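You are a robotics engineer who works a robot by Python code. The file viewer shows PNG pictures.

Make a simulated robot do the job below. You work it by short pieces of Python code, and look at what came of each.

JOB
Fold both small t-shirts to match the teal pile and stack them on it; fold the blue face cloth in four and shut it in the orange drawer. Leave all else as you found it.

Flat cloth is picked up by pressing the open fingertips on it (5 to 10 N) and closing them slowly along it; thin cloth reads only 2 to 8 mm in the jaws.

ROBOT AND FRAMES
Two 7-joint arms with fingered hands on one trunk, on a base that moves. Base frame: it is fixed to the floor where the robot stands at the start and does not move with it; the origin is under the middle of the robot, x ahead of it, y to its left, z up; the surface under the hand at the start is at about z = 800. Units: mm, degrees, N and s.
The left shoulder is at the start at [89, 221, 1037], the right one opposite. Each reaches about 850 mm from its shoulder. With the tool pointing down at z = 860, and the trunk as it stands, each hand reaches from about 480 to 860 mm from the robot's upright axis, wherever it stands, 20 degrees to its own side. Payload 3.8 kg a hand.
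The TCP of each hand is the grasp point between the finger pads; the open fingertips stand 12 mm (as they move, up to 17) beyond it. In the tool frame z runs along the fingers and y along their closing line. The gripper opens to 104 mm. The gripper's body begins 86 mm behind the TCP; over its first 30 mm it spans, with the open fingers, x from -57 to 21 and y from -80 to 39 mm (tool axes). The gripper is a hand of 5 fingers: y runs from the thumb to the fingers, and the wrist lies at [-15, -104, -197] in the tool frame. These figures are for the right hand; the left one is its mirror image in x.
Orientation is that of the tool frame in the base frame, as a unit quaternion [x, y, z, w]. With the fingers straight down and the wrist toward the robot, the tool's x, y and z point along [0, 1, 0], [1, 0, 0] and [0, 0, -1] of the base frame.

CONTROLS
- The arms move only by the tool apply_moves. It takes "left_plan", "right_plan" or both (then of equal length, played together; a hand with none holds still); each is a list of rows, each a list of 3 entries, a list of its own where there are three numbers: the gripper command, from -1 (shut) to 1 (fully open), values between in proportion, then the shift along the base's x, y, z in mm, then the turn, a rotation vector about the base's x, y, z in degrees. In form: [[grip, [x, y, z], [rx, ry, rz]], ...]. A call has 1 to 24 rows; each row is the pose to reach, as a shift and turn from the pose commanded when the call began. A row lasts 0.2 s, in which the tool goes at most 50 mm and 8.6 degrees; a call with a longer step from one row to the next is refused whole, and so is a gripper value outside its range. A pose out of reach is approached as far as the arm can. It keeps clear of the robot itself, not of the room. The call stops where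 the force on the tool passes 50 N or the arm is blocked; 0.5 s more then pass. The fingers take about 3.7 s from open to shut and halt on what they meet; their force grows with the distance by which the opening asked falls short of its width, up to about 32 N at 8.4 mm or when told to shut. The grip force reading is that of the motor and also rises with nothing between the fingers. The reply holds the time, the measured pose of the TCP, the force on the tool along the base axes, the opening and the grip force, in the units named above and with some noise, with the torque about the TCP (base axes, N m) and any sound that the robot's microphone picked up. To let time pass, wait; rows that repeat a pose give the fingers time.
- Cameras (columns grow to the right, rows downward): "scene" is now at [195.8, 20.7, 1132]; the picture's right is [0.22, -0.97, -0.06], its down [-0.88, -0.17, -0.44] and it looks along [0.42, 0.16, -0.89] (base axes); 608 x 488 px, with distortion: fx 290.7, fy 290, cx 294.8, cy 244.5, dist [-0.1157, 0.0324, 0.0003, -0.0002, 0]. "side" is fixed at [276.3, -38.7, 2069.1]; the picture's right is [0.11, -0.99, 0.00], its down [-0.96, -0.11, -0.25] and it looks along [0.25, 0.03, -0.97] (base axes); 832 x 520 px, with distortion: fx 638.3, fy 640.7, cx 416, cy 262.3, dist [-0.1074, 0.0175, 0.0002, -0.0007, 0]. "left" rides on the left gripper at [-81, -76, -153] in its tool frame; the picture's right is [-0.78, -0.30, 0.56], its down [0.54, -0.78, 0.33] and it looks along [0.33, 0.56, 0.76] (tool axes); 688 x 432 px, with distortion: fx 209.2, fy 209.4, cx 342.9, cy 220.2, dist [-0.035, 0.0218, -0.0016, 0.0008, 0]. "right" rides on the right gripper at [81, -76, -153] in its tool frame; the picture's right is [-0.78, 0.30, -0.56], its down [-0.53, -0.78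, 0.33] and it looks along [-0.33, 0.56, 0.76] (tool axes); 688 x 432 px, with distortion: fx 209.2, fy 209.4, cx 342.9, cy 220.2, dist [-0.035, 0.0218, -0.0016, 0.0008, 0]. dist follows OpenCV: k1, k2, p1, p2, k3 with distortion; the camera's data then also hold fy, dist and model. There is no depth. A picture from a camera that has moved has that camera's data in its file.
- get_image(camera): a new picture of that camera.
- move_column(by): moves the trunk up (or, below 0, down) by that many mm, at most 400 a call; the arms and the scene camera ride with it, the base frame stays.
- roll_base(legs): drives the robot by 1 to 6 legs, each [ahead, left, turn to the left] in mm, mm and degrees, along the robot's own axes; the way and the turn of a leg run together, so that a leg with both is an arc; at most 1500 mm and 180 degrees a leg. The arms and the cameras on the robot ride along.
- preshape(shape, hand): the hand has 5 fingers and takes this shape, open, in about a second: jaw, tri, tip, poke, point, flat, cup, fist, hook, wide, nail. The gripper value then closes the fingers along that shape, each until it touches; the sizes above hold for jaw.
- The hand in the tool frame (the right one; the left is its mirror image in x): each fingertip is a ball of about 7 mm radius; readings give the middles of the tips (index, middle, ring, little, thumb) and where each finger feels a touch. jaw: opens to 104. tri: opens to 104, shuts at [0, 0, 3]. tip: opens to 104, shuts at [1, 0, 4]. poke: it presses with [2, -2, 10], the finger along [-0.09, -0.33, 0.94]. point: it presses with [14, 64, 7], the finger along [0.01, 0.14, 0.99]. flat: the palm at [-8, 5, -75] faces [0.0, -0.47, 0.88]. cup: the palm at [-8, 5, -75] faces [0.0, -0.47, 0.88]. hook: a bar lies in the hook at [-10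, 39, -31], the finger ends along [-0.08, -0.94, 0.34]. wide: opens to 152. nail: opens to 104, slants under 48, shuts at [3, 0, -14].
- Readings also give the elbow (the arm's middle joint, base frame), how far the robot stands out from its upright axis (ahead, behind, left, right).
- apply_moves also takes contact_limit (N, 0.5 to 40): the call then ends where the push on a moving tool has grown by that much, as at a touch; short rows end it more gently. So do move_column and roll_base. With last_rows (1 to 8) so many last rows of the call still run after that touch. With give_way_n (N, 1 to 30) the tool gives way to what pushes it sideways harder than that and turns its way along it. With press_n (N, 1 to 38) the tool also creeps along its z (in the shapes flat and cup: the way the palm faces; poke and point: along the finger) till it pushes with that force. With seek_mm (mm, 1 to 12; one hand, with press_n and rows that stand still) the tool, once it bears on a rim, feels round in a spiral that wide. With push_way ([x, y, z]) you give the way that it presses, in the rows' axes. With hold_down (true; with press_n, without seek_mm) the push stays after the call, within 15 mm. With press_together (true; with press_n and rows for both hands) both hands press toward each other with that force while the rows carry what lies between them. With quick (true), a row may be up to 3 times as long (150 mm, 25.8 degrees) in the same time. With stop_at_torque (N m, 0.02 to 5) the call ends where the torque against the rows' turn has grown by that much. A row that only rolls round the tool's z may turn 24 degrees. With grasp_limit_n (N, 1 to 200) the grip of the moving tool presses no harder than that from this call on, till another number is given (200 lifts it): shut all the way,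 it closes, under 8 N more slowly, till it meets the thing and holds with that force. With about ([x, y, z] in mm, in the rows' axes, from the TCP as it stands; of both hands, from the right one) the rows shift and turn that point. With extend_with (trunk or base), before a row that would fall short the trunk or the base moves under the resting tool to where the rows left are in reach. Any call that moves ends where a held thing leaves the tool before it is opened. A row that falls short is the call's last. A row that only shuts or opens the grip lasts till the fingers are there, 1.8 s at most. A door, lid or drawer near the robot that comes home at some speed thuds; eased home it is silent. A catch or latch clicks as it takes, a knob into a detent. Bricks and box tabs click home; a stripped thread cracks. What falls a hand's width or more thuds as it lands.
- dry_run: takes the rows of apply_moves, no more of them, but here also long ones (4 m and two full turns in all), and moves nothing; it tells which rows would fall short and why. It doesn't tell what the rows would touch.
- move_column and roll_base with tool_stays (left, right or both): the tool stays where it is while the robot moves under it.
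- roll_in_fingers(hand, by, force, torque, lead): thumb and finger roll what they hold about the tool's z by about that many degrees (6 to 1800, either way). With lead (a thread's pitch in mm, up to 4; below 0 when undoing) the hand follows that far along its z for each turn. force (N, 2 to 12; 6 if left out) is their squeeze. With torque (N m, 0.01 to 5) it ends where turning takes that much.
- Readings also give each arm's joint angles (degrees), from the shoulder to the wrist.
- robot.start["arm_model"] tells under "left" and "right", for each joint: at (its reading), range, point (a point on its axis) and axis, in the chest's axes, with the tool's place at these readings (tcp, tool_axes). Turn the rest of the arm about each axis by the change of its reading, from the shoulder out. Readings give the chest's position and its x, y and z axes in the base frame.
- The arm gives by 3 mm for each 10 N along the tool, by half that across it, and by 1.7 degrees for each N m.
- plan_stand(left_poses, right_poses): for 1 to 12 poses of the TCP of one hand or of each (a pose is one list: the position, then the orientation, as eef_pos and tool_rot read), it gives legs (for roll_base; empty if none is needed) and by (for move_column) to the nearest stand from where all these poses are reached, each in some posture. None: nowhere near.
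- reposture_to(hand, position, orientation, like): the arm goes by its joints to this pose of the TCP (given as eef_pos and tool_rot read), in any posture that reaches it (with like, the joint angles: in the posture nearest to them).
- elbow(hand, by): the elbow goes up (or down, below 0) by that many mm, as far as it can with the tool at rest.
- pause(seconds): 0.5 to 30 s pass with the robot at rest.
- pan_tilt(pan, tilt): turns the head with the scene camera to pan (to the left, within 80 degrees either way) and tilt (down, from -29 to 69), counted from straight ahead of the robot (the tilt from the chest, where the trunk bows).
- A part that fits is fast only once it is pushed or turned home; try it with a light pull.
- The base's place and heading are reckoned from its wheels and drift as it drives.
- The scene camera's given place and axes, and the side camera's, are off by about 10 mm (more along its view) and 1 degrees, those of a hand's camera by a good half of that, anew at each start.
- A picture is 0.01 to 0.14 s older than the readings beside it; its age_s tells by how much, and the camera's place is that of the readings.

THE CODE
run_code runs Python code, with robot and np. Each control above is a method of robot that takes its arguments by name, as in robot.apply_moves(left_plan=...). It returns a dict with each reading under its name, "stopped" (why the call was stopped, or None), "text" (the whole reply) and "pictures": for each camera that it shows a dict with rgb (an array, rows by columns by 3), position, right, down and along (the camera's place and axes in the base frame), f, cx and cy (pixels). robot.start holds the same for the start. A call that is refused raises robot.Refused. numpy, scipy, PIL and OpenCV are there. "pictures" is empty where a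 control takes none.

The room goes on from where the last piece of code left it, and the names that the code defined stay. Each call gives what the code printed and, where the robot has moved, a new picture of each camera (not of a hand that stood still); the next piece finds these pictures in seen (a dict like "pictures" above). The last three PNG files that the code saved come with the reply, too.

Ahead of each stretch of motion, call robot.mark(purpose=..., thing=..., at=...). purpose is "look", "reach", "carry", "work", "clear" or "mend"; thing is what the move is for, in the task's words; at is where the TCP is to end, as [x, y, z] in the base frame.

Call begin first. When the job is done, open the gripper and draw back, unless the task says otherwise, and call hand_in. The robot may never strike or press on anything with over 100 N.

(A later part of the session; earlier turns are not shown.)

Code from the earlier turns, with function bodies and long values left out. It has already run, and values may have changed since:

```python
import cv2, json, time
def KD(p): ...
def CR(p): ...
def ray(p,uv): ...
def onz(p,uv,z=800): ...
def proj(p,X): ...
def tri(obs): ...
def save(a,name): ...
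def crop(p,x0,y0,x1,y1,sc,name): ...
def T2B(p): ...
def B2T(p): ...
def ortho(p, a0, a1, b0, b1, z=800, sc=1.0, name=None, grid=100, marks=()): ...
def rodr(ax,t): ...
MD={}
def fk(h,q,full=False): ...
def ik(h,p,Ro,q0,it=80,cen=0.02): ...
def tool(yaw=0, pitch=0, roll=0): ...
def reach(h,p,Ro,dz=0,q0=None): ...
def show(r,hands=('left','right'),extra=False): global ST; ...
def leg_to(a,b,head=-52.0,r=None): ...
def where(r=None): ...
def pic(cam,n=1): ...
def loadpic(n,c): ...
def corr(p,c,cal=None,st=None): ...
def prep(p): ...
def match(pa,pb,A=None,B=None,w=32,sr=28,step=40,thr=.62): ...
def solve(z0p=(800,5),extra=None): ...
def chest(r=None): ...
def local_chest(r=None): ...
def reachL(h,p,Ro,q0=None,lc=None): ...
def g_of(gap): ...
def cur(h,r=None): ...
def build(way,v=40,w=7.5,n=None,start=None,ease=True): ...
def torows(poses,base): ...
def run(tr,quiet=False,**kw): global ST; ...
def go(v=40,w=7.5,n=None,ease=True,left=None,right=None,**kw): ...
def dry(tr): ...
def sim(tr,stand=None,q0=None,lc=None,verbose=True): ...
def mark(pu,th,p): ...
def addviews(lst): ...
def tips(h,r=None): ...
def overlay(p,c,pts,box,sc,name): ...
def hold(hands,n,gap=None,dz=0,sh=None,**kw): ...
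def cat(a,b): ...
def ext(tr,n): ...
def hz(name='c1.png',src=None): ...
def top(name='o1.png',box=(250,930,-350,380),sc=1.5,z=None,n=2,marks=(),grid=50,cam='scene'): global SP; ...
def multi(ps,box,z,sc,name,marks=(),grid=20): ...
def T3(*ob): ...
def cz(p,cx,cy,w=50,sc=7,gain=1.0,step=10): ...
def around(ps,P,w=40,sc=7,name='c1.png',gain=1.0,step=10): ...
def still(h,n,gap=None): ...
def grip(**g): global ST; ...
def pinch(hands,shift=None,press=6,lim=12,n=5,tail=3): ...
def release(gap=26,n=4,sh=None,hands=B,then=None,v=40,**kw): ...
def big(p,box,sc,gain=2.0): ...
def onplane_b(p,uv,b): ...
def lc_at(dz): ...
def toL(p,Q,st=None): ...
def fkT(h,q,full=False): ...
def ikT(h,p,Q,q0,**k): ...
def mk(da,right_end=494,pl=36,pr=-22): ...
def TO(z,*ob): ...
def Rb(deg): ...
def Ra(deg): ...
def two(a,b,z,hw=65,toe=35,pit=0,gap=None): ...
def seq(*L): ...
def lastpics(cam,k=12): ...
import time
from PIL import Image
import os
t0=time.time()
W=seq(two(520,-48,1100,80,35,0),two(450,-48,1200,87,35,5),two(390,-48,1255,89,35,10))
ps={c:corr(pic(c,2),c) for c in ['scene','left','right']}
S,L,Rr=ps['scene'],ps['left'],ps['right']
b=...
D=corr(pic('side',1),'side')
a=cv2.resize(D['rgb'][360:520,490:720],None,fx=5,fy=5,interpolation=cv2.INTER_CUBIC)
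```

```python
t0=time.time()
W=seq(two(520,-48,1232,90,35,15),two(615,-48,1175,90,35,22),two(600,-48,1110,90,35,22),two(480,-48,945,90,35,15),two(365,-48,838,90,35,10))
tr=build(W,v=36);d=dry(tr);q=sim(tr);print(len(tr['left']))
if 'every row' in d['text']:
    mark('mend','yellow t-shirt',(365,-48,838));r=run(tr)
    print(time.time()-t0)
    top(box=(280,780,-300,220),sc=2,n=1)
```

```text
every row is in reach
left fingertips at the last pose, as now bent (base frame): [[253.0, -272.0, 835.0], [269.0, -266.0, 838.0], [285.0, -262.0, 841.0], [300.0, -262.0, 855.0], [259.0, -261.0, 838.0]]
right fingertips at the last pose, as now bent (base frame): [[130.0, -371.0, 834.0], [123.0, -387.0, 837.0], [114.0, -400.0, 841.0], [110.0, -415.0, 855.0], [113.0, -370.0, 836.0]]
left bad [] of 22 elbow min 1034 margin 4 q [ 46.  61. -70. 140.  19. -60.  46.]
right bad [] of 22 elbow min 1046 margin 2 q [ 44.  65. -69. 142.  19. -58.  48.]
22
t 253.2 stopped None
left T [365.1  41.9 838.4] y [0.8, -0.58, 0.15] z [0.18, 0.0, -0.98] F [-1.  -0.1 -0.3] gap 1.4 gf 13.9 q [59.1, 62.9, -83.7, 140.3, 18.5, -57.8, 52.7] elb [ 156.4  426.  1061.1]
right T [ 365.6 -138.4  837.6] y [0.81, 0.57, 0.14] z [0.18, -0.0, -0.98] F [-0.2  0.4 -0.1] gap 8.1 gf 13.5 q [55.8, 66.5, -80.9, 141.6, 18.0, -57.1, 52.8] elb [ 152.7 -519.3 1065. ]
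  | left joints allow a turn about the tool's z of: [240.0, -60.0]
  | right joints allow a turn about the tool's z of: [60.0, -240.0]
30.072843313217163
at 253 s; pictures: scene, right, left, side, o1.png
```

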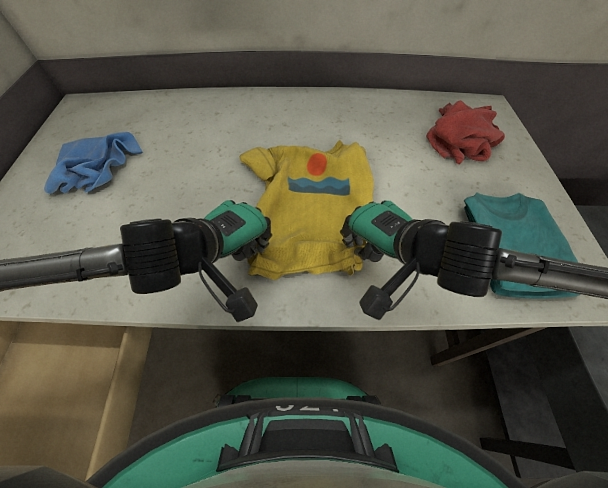

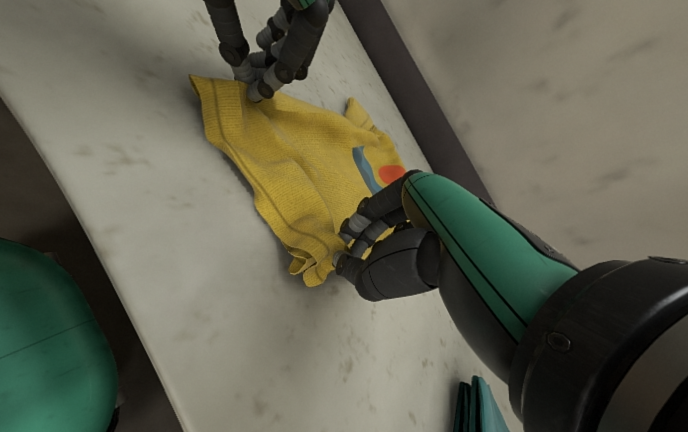

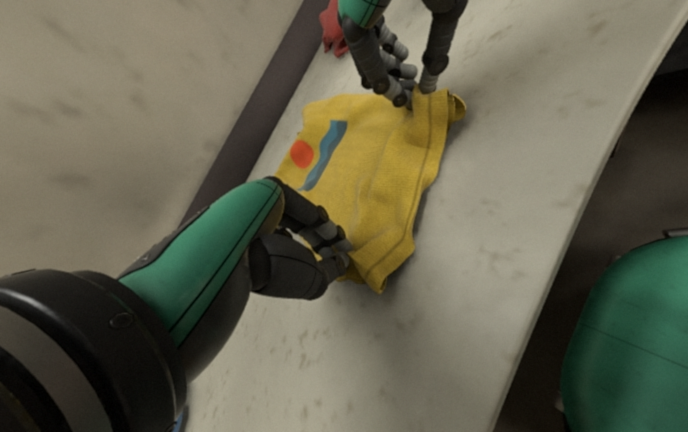

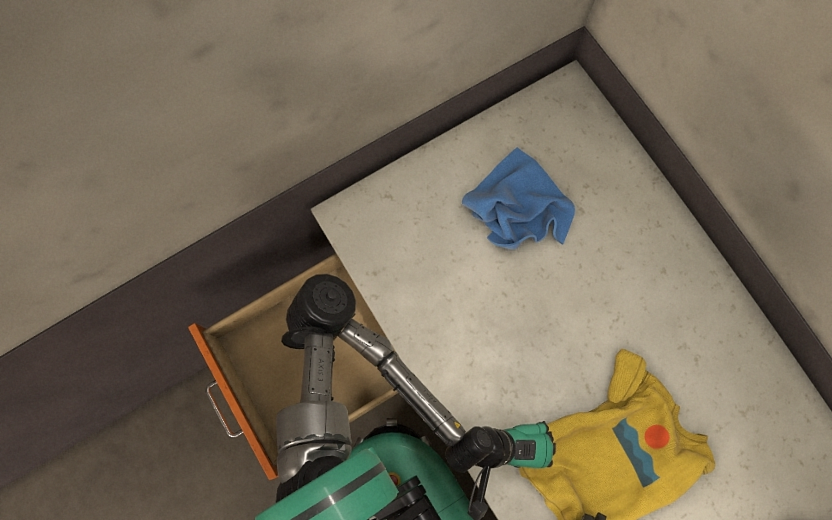

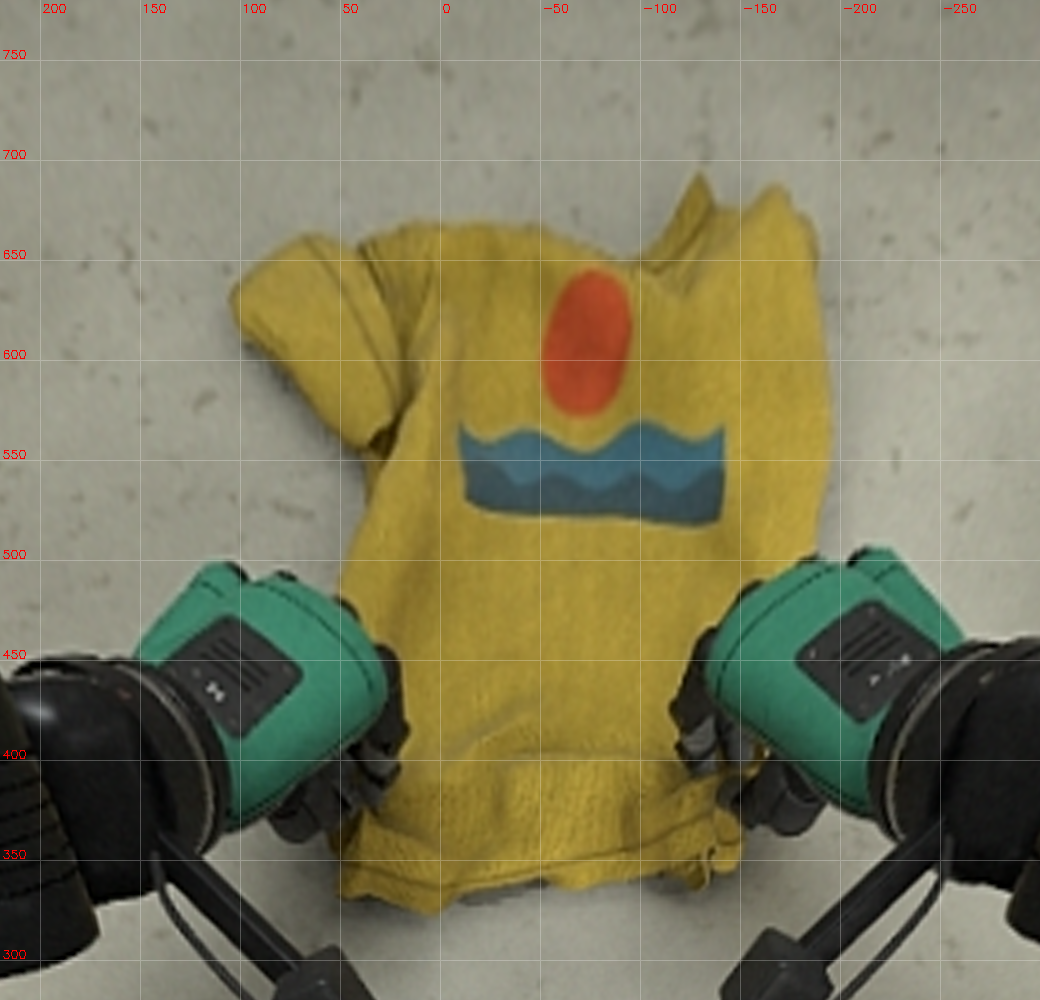

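```python
D=corr(pic('side',2),'side');S=corr(pic('scene',2),'scene')
multi([S,D],(300,740,-230,150),808,2.0,'o1.png',grid=50)
a=cv2.resize(S['rgb'][125:290,225:395],None,fx=6,fy=6,interpolation=cv2.INTER_CUBIC);save(a,'c1.png')
a=cv2.resize(D['rgb'][335:520,510:730],None,fx=5,fy=5,interpolation=cv2.INTER_CUBIC);save(a,'c2.png')
```

```text
at 253 s; pictures: o1.png, c1.png, c2.png
```

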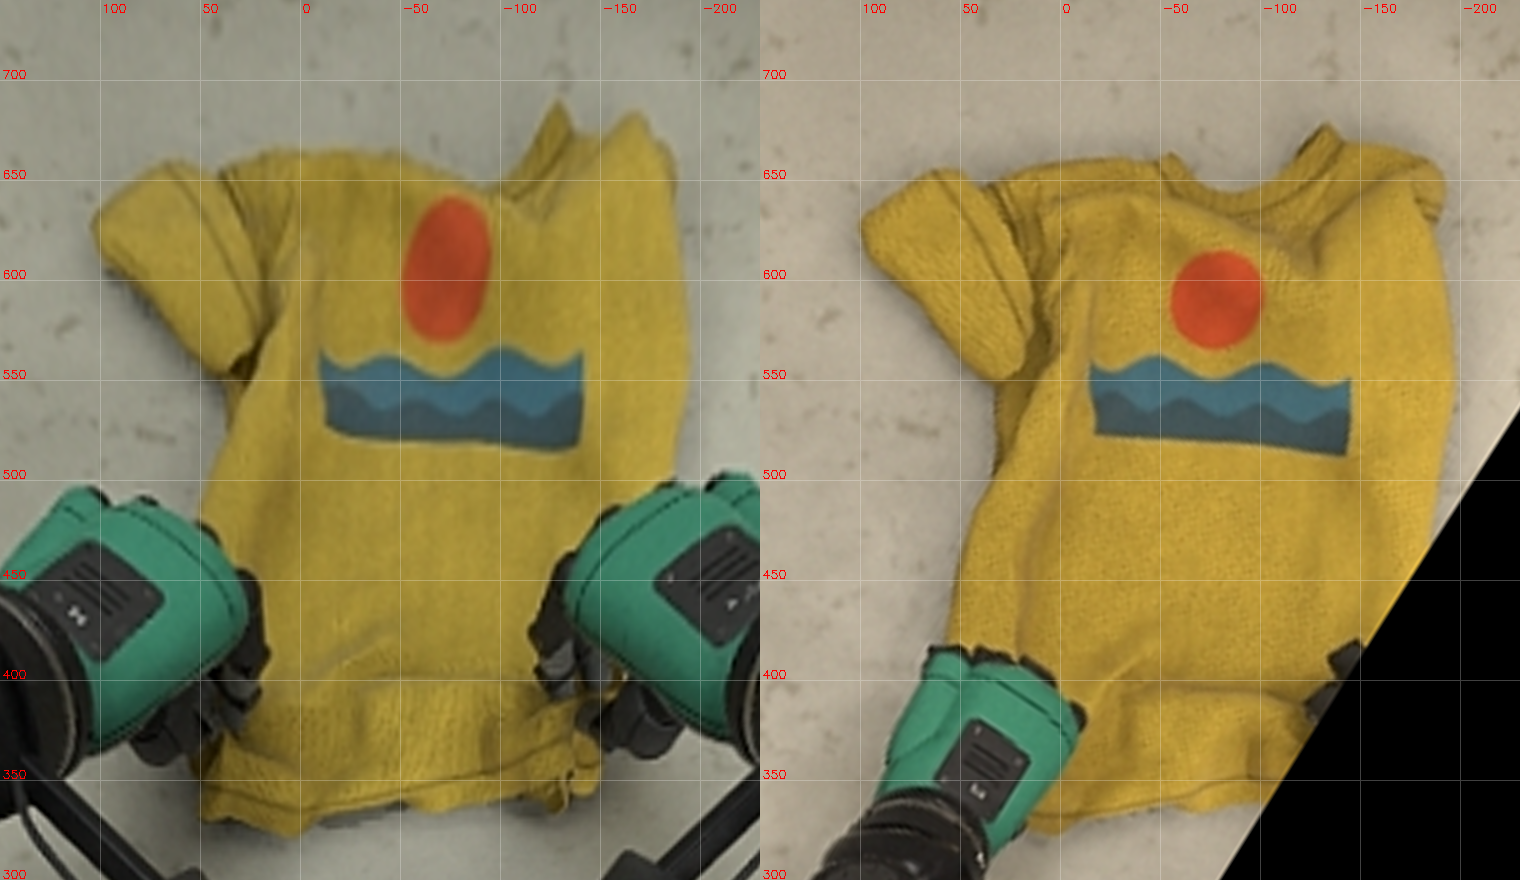

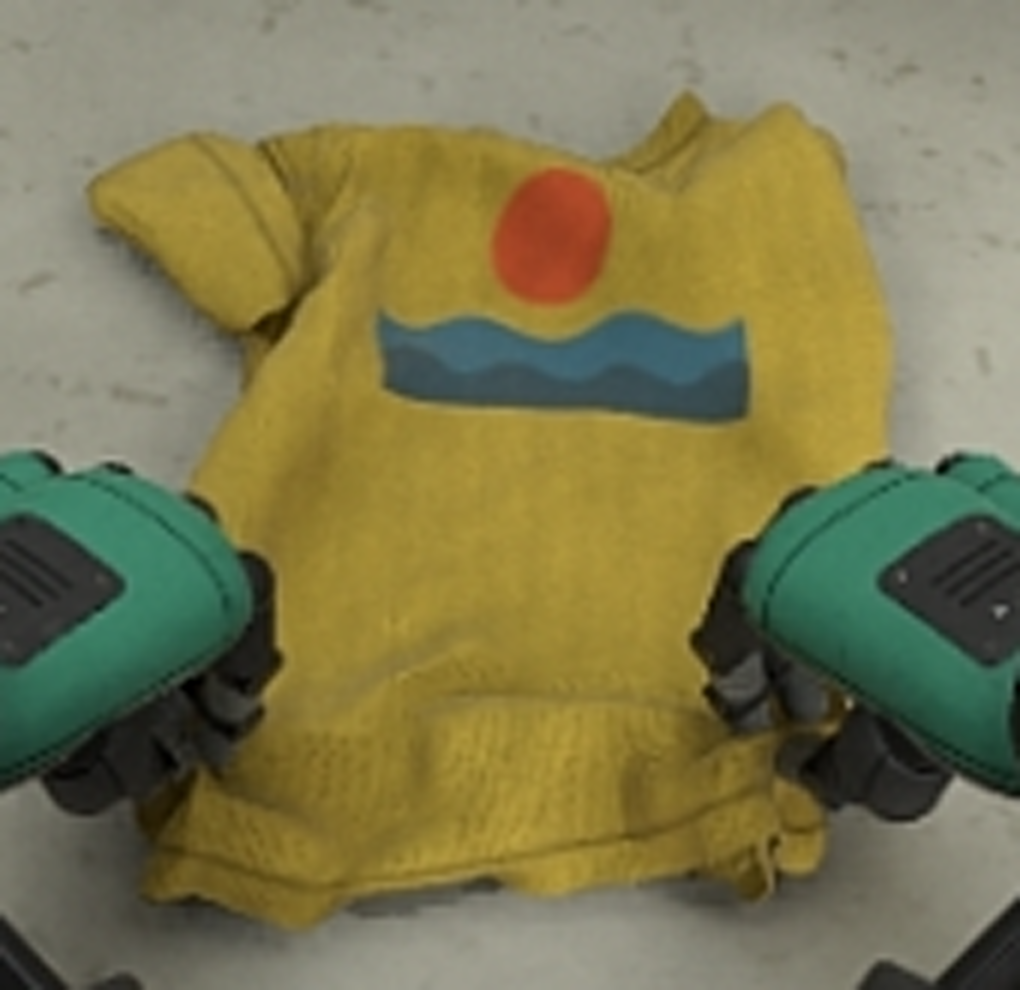

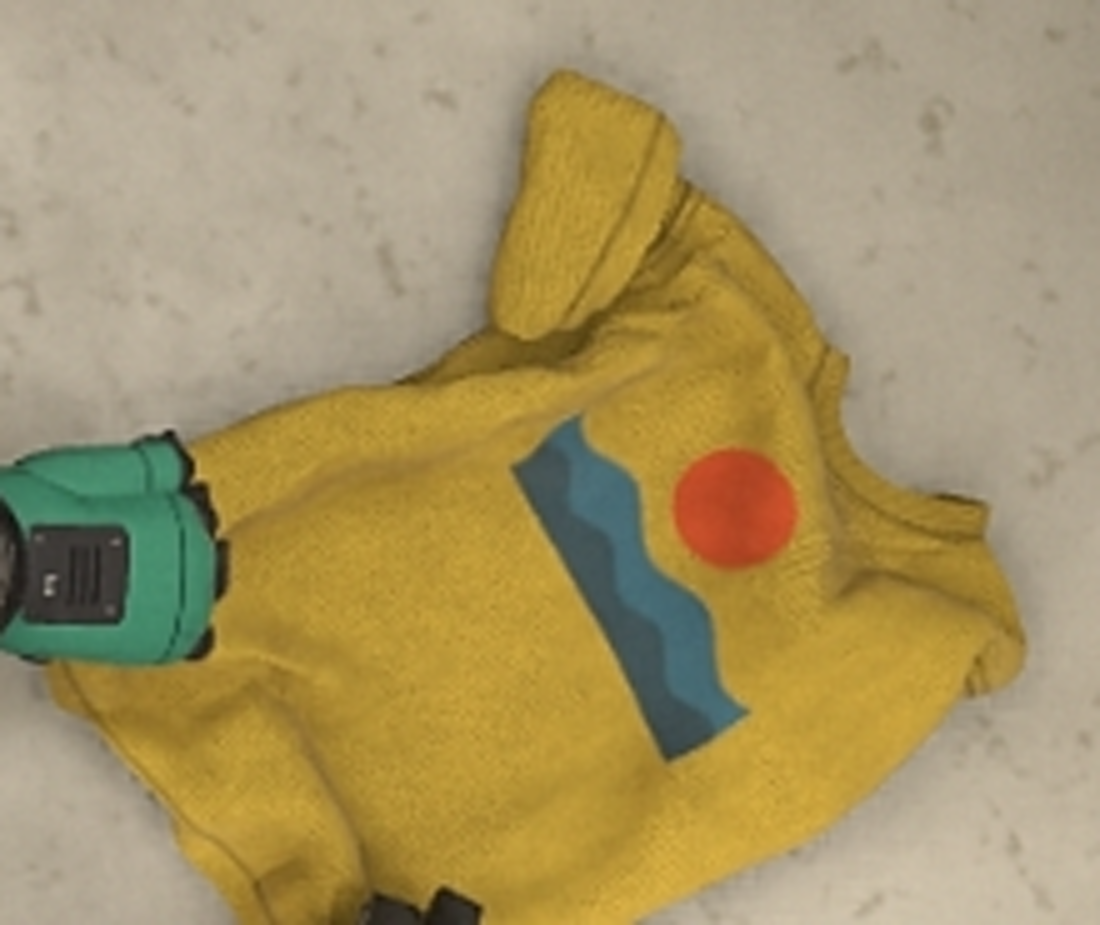

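```python
fs=sorted(os.listdir('pics'))
sc=[f for f in fs if 'scene' in f and f.endswith('.png')]
ids=[int(f[:3]) for f in sc]
sel=[];last=None
for i in ids:
    im=np.array(Image.open('pics/%03d_scene.png'%i).convert('RGB'))
    sm=cv2.GaussianBlur(cv2.resize(im,(152,122),interpolation=cv2.INTER_AREA).astype(float),(3,3),0)
    if last is None or np.abs(sm-last).mean()>2.5: sel.append((i,im));last=sm
print(len(sel))
def sheet(L,name,cols=6):
    T=[]
    for i,im in L:
        t=im[40:340,130:480].copy();t=cv2.resize(t,(280,240),interpolation=cv2.INTER_AREA);cv2.putText(t,str(i),(3,16),0,.6,(255,0,0),2);T.append(t)
    while len(T)%cols:T.append(np.zeros_like(T[0]))
    save(np.vstack([np.hstack(T[k:k+cols]) for k in range(0,len(T),cols)]),name)
sheet(sel[:30],'c1.png');sheet(sel[30:60],'c2.png')
```

```text
60
at 253 s; pictures: c1.png, c2.png
```

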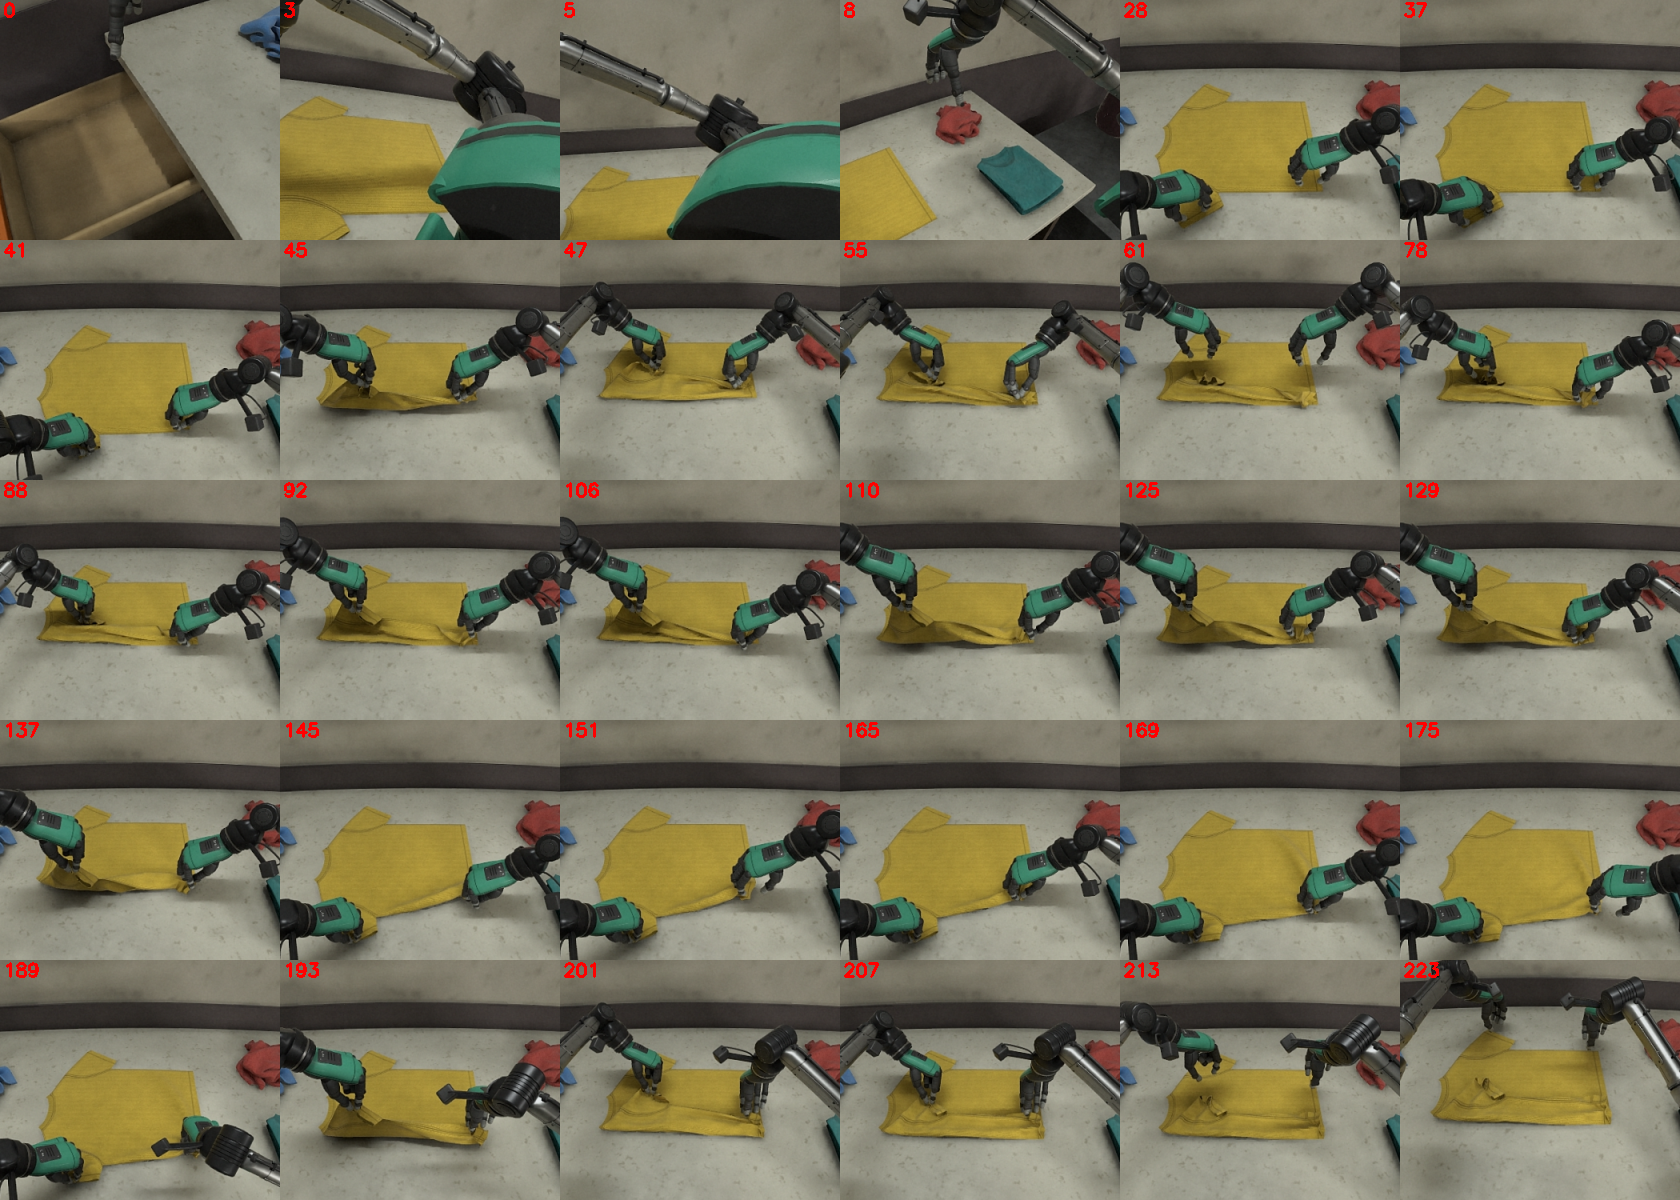

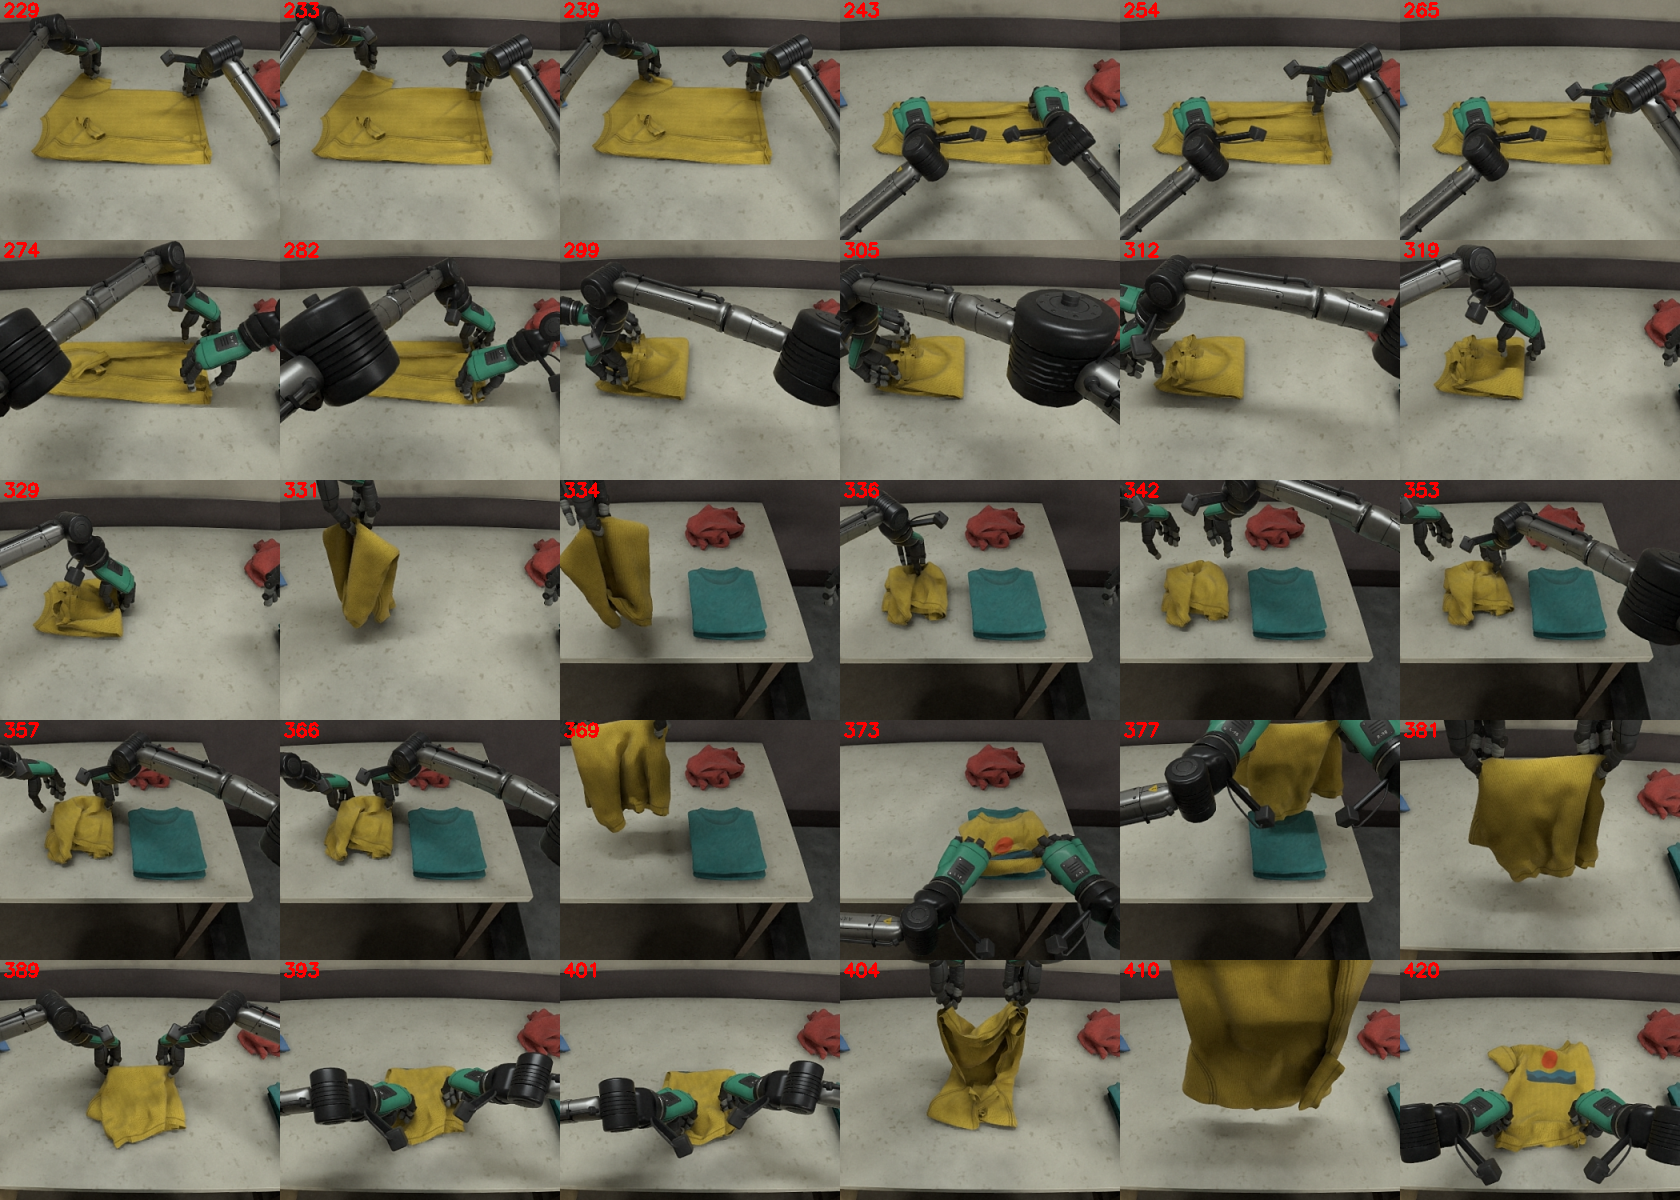

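```python
def pp(n,s,d): 
    X,e=TO(808,(S,s),(D,d));print(n,X,e)
pp('dot top',(642,-75),(615,-79));pp('dot bot',(568,-70),(566,-78))
pp('wave L',(566,-9),(557,-15));pp('wave R',(563,-141),(551,-145));pp('wave BL',(526,-13),(523,-17));pp('wave BR',(515,-138),(512,-143))
pp('collar R tip',(690,-129),(678,-133));pp('shoulder L',(654,40),(648,37));pp('sleeve L out',(628,104),(624,99));pp('cuff top',(659,65),(654,60));pp('cuff bot',(552,38),(549,33))
pp('R corner',(684,-167),(656,-172))
p=corr(loadpic(28,'scene'),'scene');ortho(p,230,900,-330,330,z=804,sc=1.6,name='o1.png',grid=50)
```

```text
dot top [604.2 -72.2 841.3] [0.1, 0.1]
dot bot [563.2 -73.  814.5] [3.6, 3.6]
wave L [552.3 -11.2 822.9] [1.5, 1.5]
wave R [ 545.7 -138.5  826.4] [1.6, 1.6]
wave BL [520.8 -14.6 814.7] [1.4, 1.4]
wave BR [ 510.1 -139.   814.4] [2.3, 2.3]
collar R tip [ 672.2 -127.6  822.9] [1.6, 1.6]
shoulder L [645.1  38.3 815.9] [0.4, 0.4]
sleeve L out [620.9 100.7 815.2] [1.4, 1.4]
cuff top [650.6  62.1 815.9] [1.4, 1.4]
cuff bot [546.3  35.4 815.1] [1.7, 1.7]
R corner [ 643.8 -160.1  841.4] [2.4, 2.4]
at 253 s; pictures: o1.png
```

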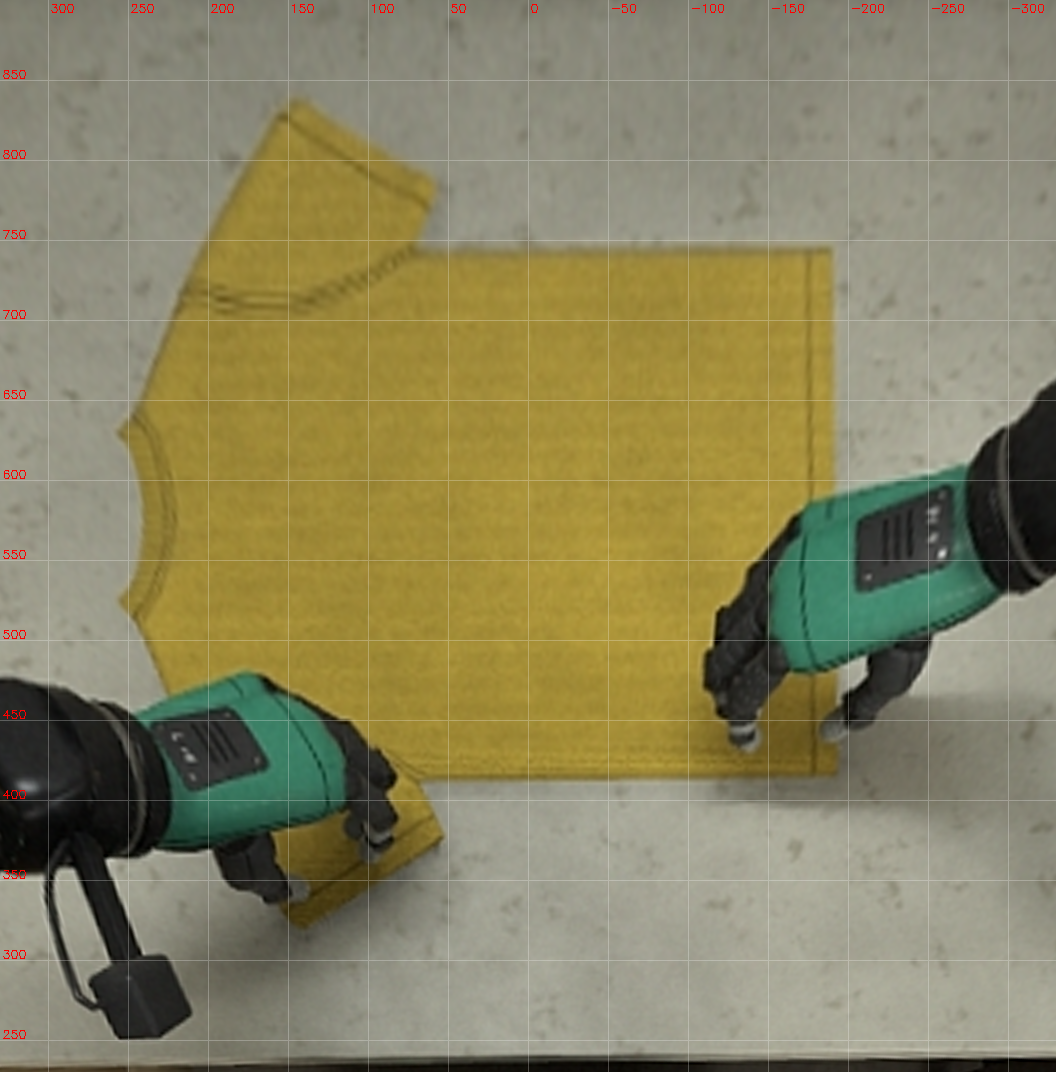

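```python
print(MD['left']['rng'])
def span(h,y,z,Q,lc=None,lo=230,hi=860):
    lc=lc or local_chest();q0=np.array([75,45,-80,100,55,-58,25.]);res=[]
    for d,xs in((-1,range(520,lo,-10)),(1,range(520,hi,10))):
        q=q0.copy();last=None
        for k in range(3): q,e1,e2=reachL(h,np.array([520,y,z]),Q,q,lc)
        for x in xs:
            q,e1,e2=reachL(h,np.array([x,y,z]),Q,q,lc)
            if max(e1,3*e2)>2 or q[3]<28:break
            last=x
        res.append(last)
    return res
for dz in (0,-60,60):
    lc=lc_at(dz) if dz else local_chest()
    for yaw,pit in((0,0),(-35,0),(20,0),(0,-15),(-35,-15),(0,20),(-35,20),(-90,0)):
        print(dz,'yaw',yaw,'pit',pit,[span('left',y,818,Rb(pit)@tool(yaw),lc) for y in (0,110,250)])
for pit in (20,35,50): print('high',pit,span('left',110,1230,Rb(pit)@tool(-10)))
```

```text
[[ -66.  170.]
 [ -23.  147.]
 [-147.  147.]
 [   2.  144.]
 [-164.  164.]
 [-115.  115.]
 [-172.  172.]]
0 yaw 0 pit 0 [[240, 710], [330, 740], [350, 740]]
0 yaw -35 pit 0 [[260, 700], [330, 710], [300, 710]]
0 yaw 20 pit 0 [[240, 690], [300, 730], [360, 740]]
0 yaw 0 pit -15 [[240, 660], [290, 690], [310, 690]]
0 yaw -35 pit -15 [[240, 650], [280, 660], [260, 660]]
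0 yaw 0 pit 20 [[240, 750], [340, 780], [370, 790]]
0 yaw -35 pit 20 [[270, 750], [360, 770], [330, 760]]
0 yaw -90 pit 0 [[240, 610], [240, 620], [240, 610]]
-60 yaw 0 pit 0 [[240, 720], [360, 750], [370, 760]]
-60 yaw -35 pit 0 [[290, 710], [350, 730], [330, 720]]
-60 yaw 20 pit 0 [[240, 700], [330, 740], [380, 760]]
-60 yaw 0 pit -15 [[240, 670], [310, 700], [330, 710]]
-60 yaw -35 pit -15 [[240, 660], [300, 680], [280, 670]]
-60 yaw 0 pit 20 [[240, 770], [380, 800], [400, 810]]
-60 yaw -35 pit 20 [[310, 760], [380, 780], [360, 780]]
-60 yaw -90 pit 0 [[240, 630], [260, 640], [240, 620]]
60 yaw 0 pit 0 [[240, 630], [240, 660], [240, 670]]
60 yaw -35 pit 0 [[240, 620], [240, 640], [240, 630]]
60 yaw 20 pit 0 [[240, 610], [240, 650], [240, 670]]
60 yaw 0 pit -15 [[240, 580], [240, 620], [240, 620]]
60 yaw -35 pit -15 [[240, 570], [240, 590], [240, 590]]
60 yaw 0 pit 20 [[240, 660], [240, 700], [240, 710]]
60 yaw -35 pit 20 [[240, 670], [240, 690], [240, 680]]
60 yaw -90 pit 0 [[240, 540], [240, 550], [240, 540]]
high 20 [270, 770]
high 35 [400, 820]
high 50 [460, 850]
at 253 s; pictures: none, as the robot has not moved
```

```python
t0=time.time()
mark('mend','yellow t-shirt',(622,10,832))
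then=dict(left=[([375,46,885],Rb(5)@tool(-30),32),([500,35,890],tool(-10),32)],right=[([375,-143,885],Rb(5)@tool(30),32),([500,-170,895],tool(10),32)])
r=release(gap=32,n=4,then=then,v=40)
r=robot.roll_base(legs=[leg_to(22,-45)]);show(r);print(where(),time.time()-t0)
D=corr(pic('side',1),'side');S=corr(pic('scene',2),'scene')
multi([S,D],(300,740,-230,150),812,2.0,'o1.png',grid=50)
```

```text
t 257.3 stopped None
left T [500.9  35.1 889.2] y [0.99, -0.17, -0.0] z [-0.0, -0.0, -1.0] F [-0.4 -0.3 -0.3] gap 32.8 gf 0.1 q [71.9, 42.6, -73.9, 113.5, 41.2, -75.4, 59.2] elb [ 244.8  357.1 1064. ]
right T [ 499.7 -170.2  894.4] y [0.98, 0.18, 0.0] z [0.0, 0.01, -1.0] F [ 0.4 -0.2 -0.1] gap 32.5 gf 0.1 q [69.8, 53.6, -70.8, 118.1, 44.3, -71.7, 55.8] elb [ 220.8 -481.  1074.9]
  | left joints allow a turn about the tool's z of: [200.0, -130.0]
  | right joints allow a turn about the tool's z of: [120.0, -210.0]
t 258.4 stopped None
left T [530.4  29.1 891.3] y [0.98, -0.18, -0.0] z [-0.0, -0.0, -1.0] F [-0.2 -0.3 -0.2] gap 32.8 gf 0.0 q [71.9, 42.6, -73.9, 113.5, 41.2, -75.4, 59.2] elb [ 280.8  354.4 1064.1]
right T [ 526.9 -175.7  896.2] y [0.99, 0.17, 0.01] z [0.01, 0.0, -1.0] F [-0.1 -0.1  0.2] gap 32.5 gf 0.0 q [69.8, 53.6, -70.8, 118.1, 44.3, -71.7, 55.7] elb [ 246.  -482.7 1075. ]
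[ 21.4 -41.3   0.2] 12.44814920425415
at 258 s; pictures: scene, right, left, side, o1.png
```

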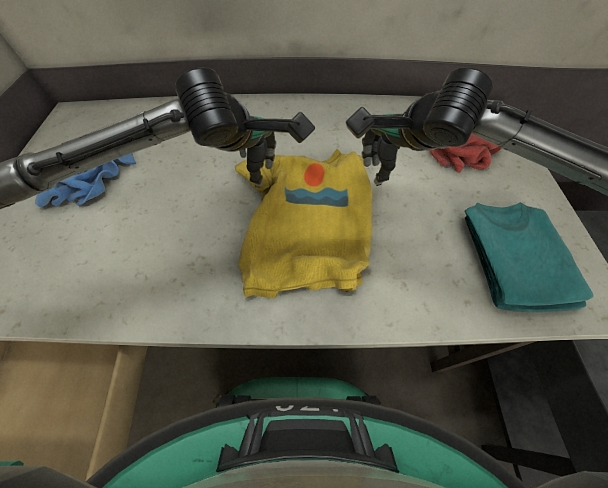

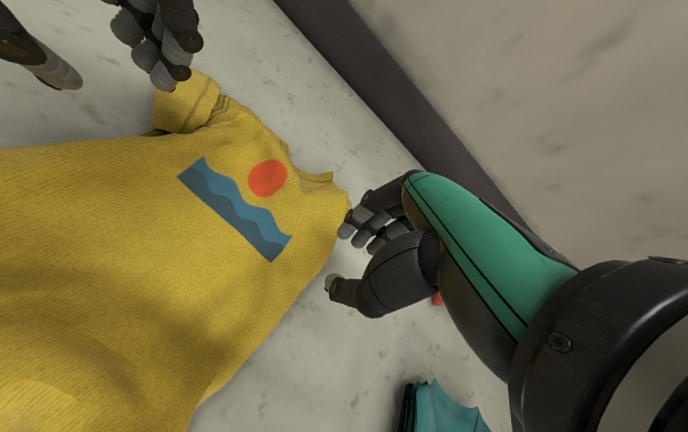

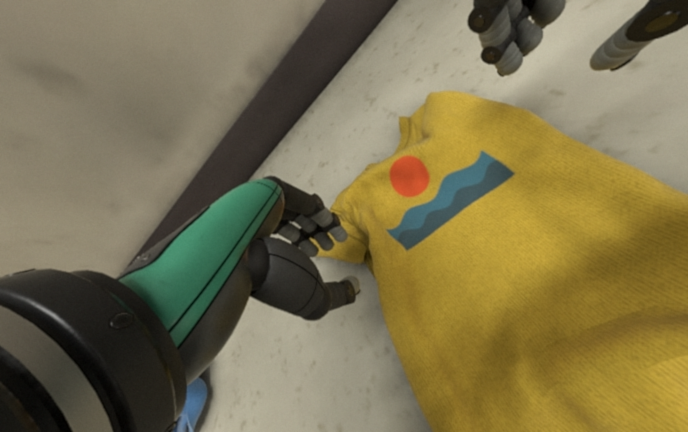

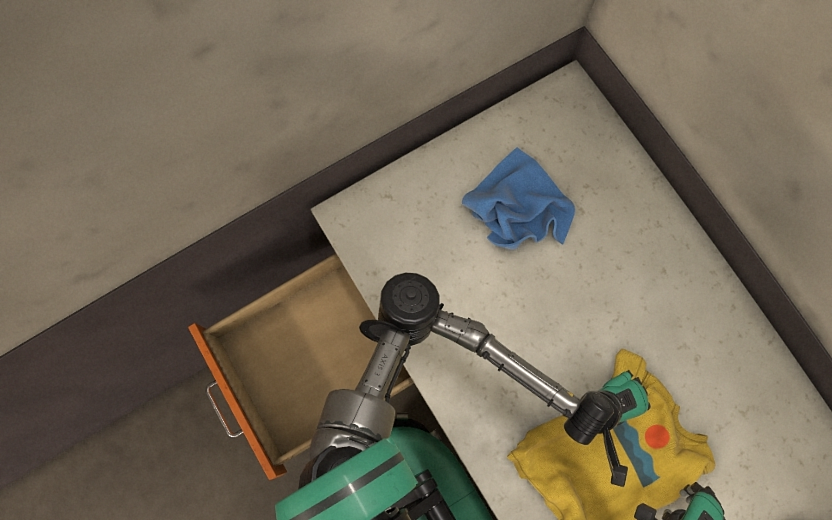

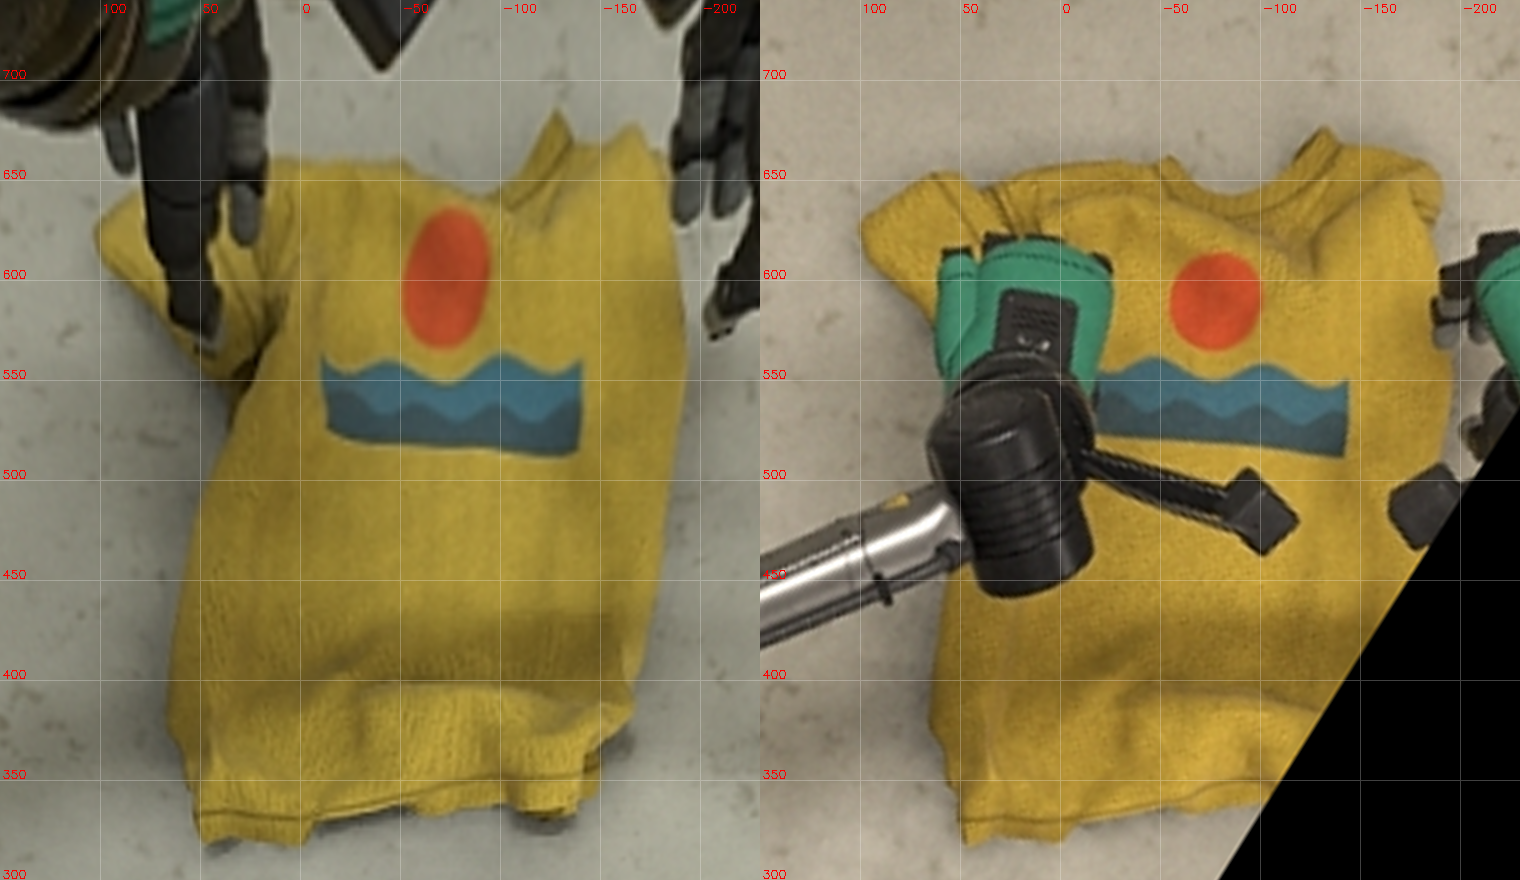

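```python
t0=time.time()
mark('mend','yellow t-shirt',(624,10,815))
W=dict(left=[([610,14,872],tool(3),32),([624,10,824],tool(5),32)],right=[([622,-168,880],tool(30),32),([637,-166,826],tool(32),32)])
tr=build(W,v=32);d=dry(tr)
if 'every row' in d['text']:
    r=run(tr);print(tips('left'),tips('right'))
    hz('c1.png')
print(time.time()-t0)
```

```text
every row is in reach
left fingertips at the last pose, as now bent (base frame): [[404.0, -508.0, 819.0], [417.0, -496.0, 819.0], [429.0, -486.0, 823.0], [442.0, -477.0, 835.0], [377.0, -469.0, 820.0]]
right fingertips at the last pose, as now bent (base frame): [[286.0, -608.0, 820.0], [280.0, -624.0, 820.0], [275.0, -640.0, 824.0], [272.0, -654.0, 836.0], [240.0, -598.0, 822.0]]
t 260.7 stopped None
left T [626.    9.8 822.9] y [1.0, 0.09, -0.0] z [-0.0, 0.0, -1.0] F [ 0.1  0.1 -0.2] gap 32.8 gf 0.1 q [70.8, 24.7, -76.8, 83.9, 32.3, -72.4, 67.0] elb [ 317.6  273.5 1039.9]
right T [ 640.1 -166.   825. ] y [0.85, 0.53, -0.0] z [-0.0, -0.0, -1.0] F [0.3 0.2 0. ] gap 32.5 gf 0.0 q [69.6, 38.1, -71.6, 80.9, 62.3, -50.7, 10.6] elb [ 291.9 -422.3 1050.9]
  | left joints allow a turn about the tool's z of: [110.0, -80.0]
  | right joints allow a turn about the tool's z of: [130.0, -60.0]
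[[649.7   5.7 819.3]
 [647.4  22.5 819.2]
 [647.8  38.6 822.6]
 [648.7  53.1 834.8]
 [601.4   8.1 820.3]] [[ 655.7 -148.4  821.1]
 [ 665.5 -163.4  820.3]
 [ 673.9 -178.1  824.8]
 [ 683.6 -189.3  837.7]
 [ 619.3 -179.7  822.5]]
8.85365343093872
at 261 s; pictures: scene, right, left, side, c1.png
```

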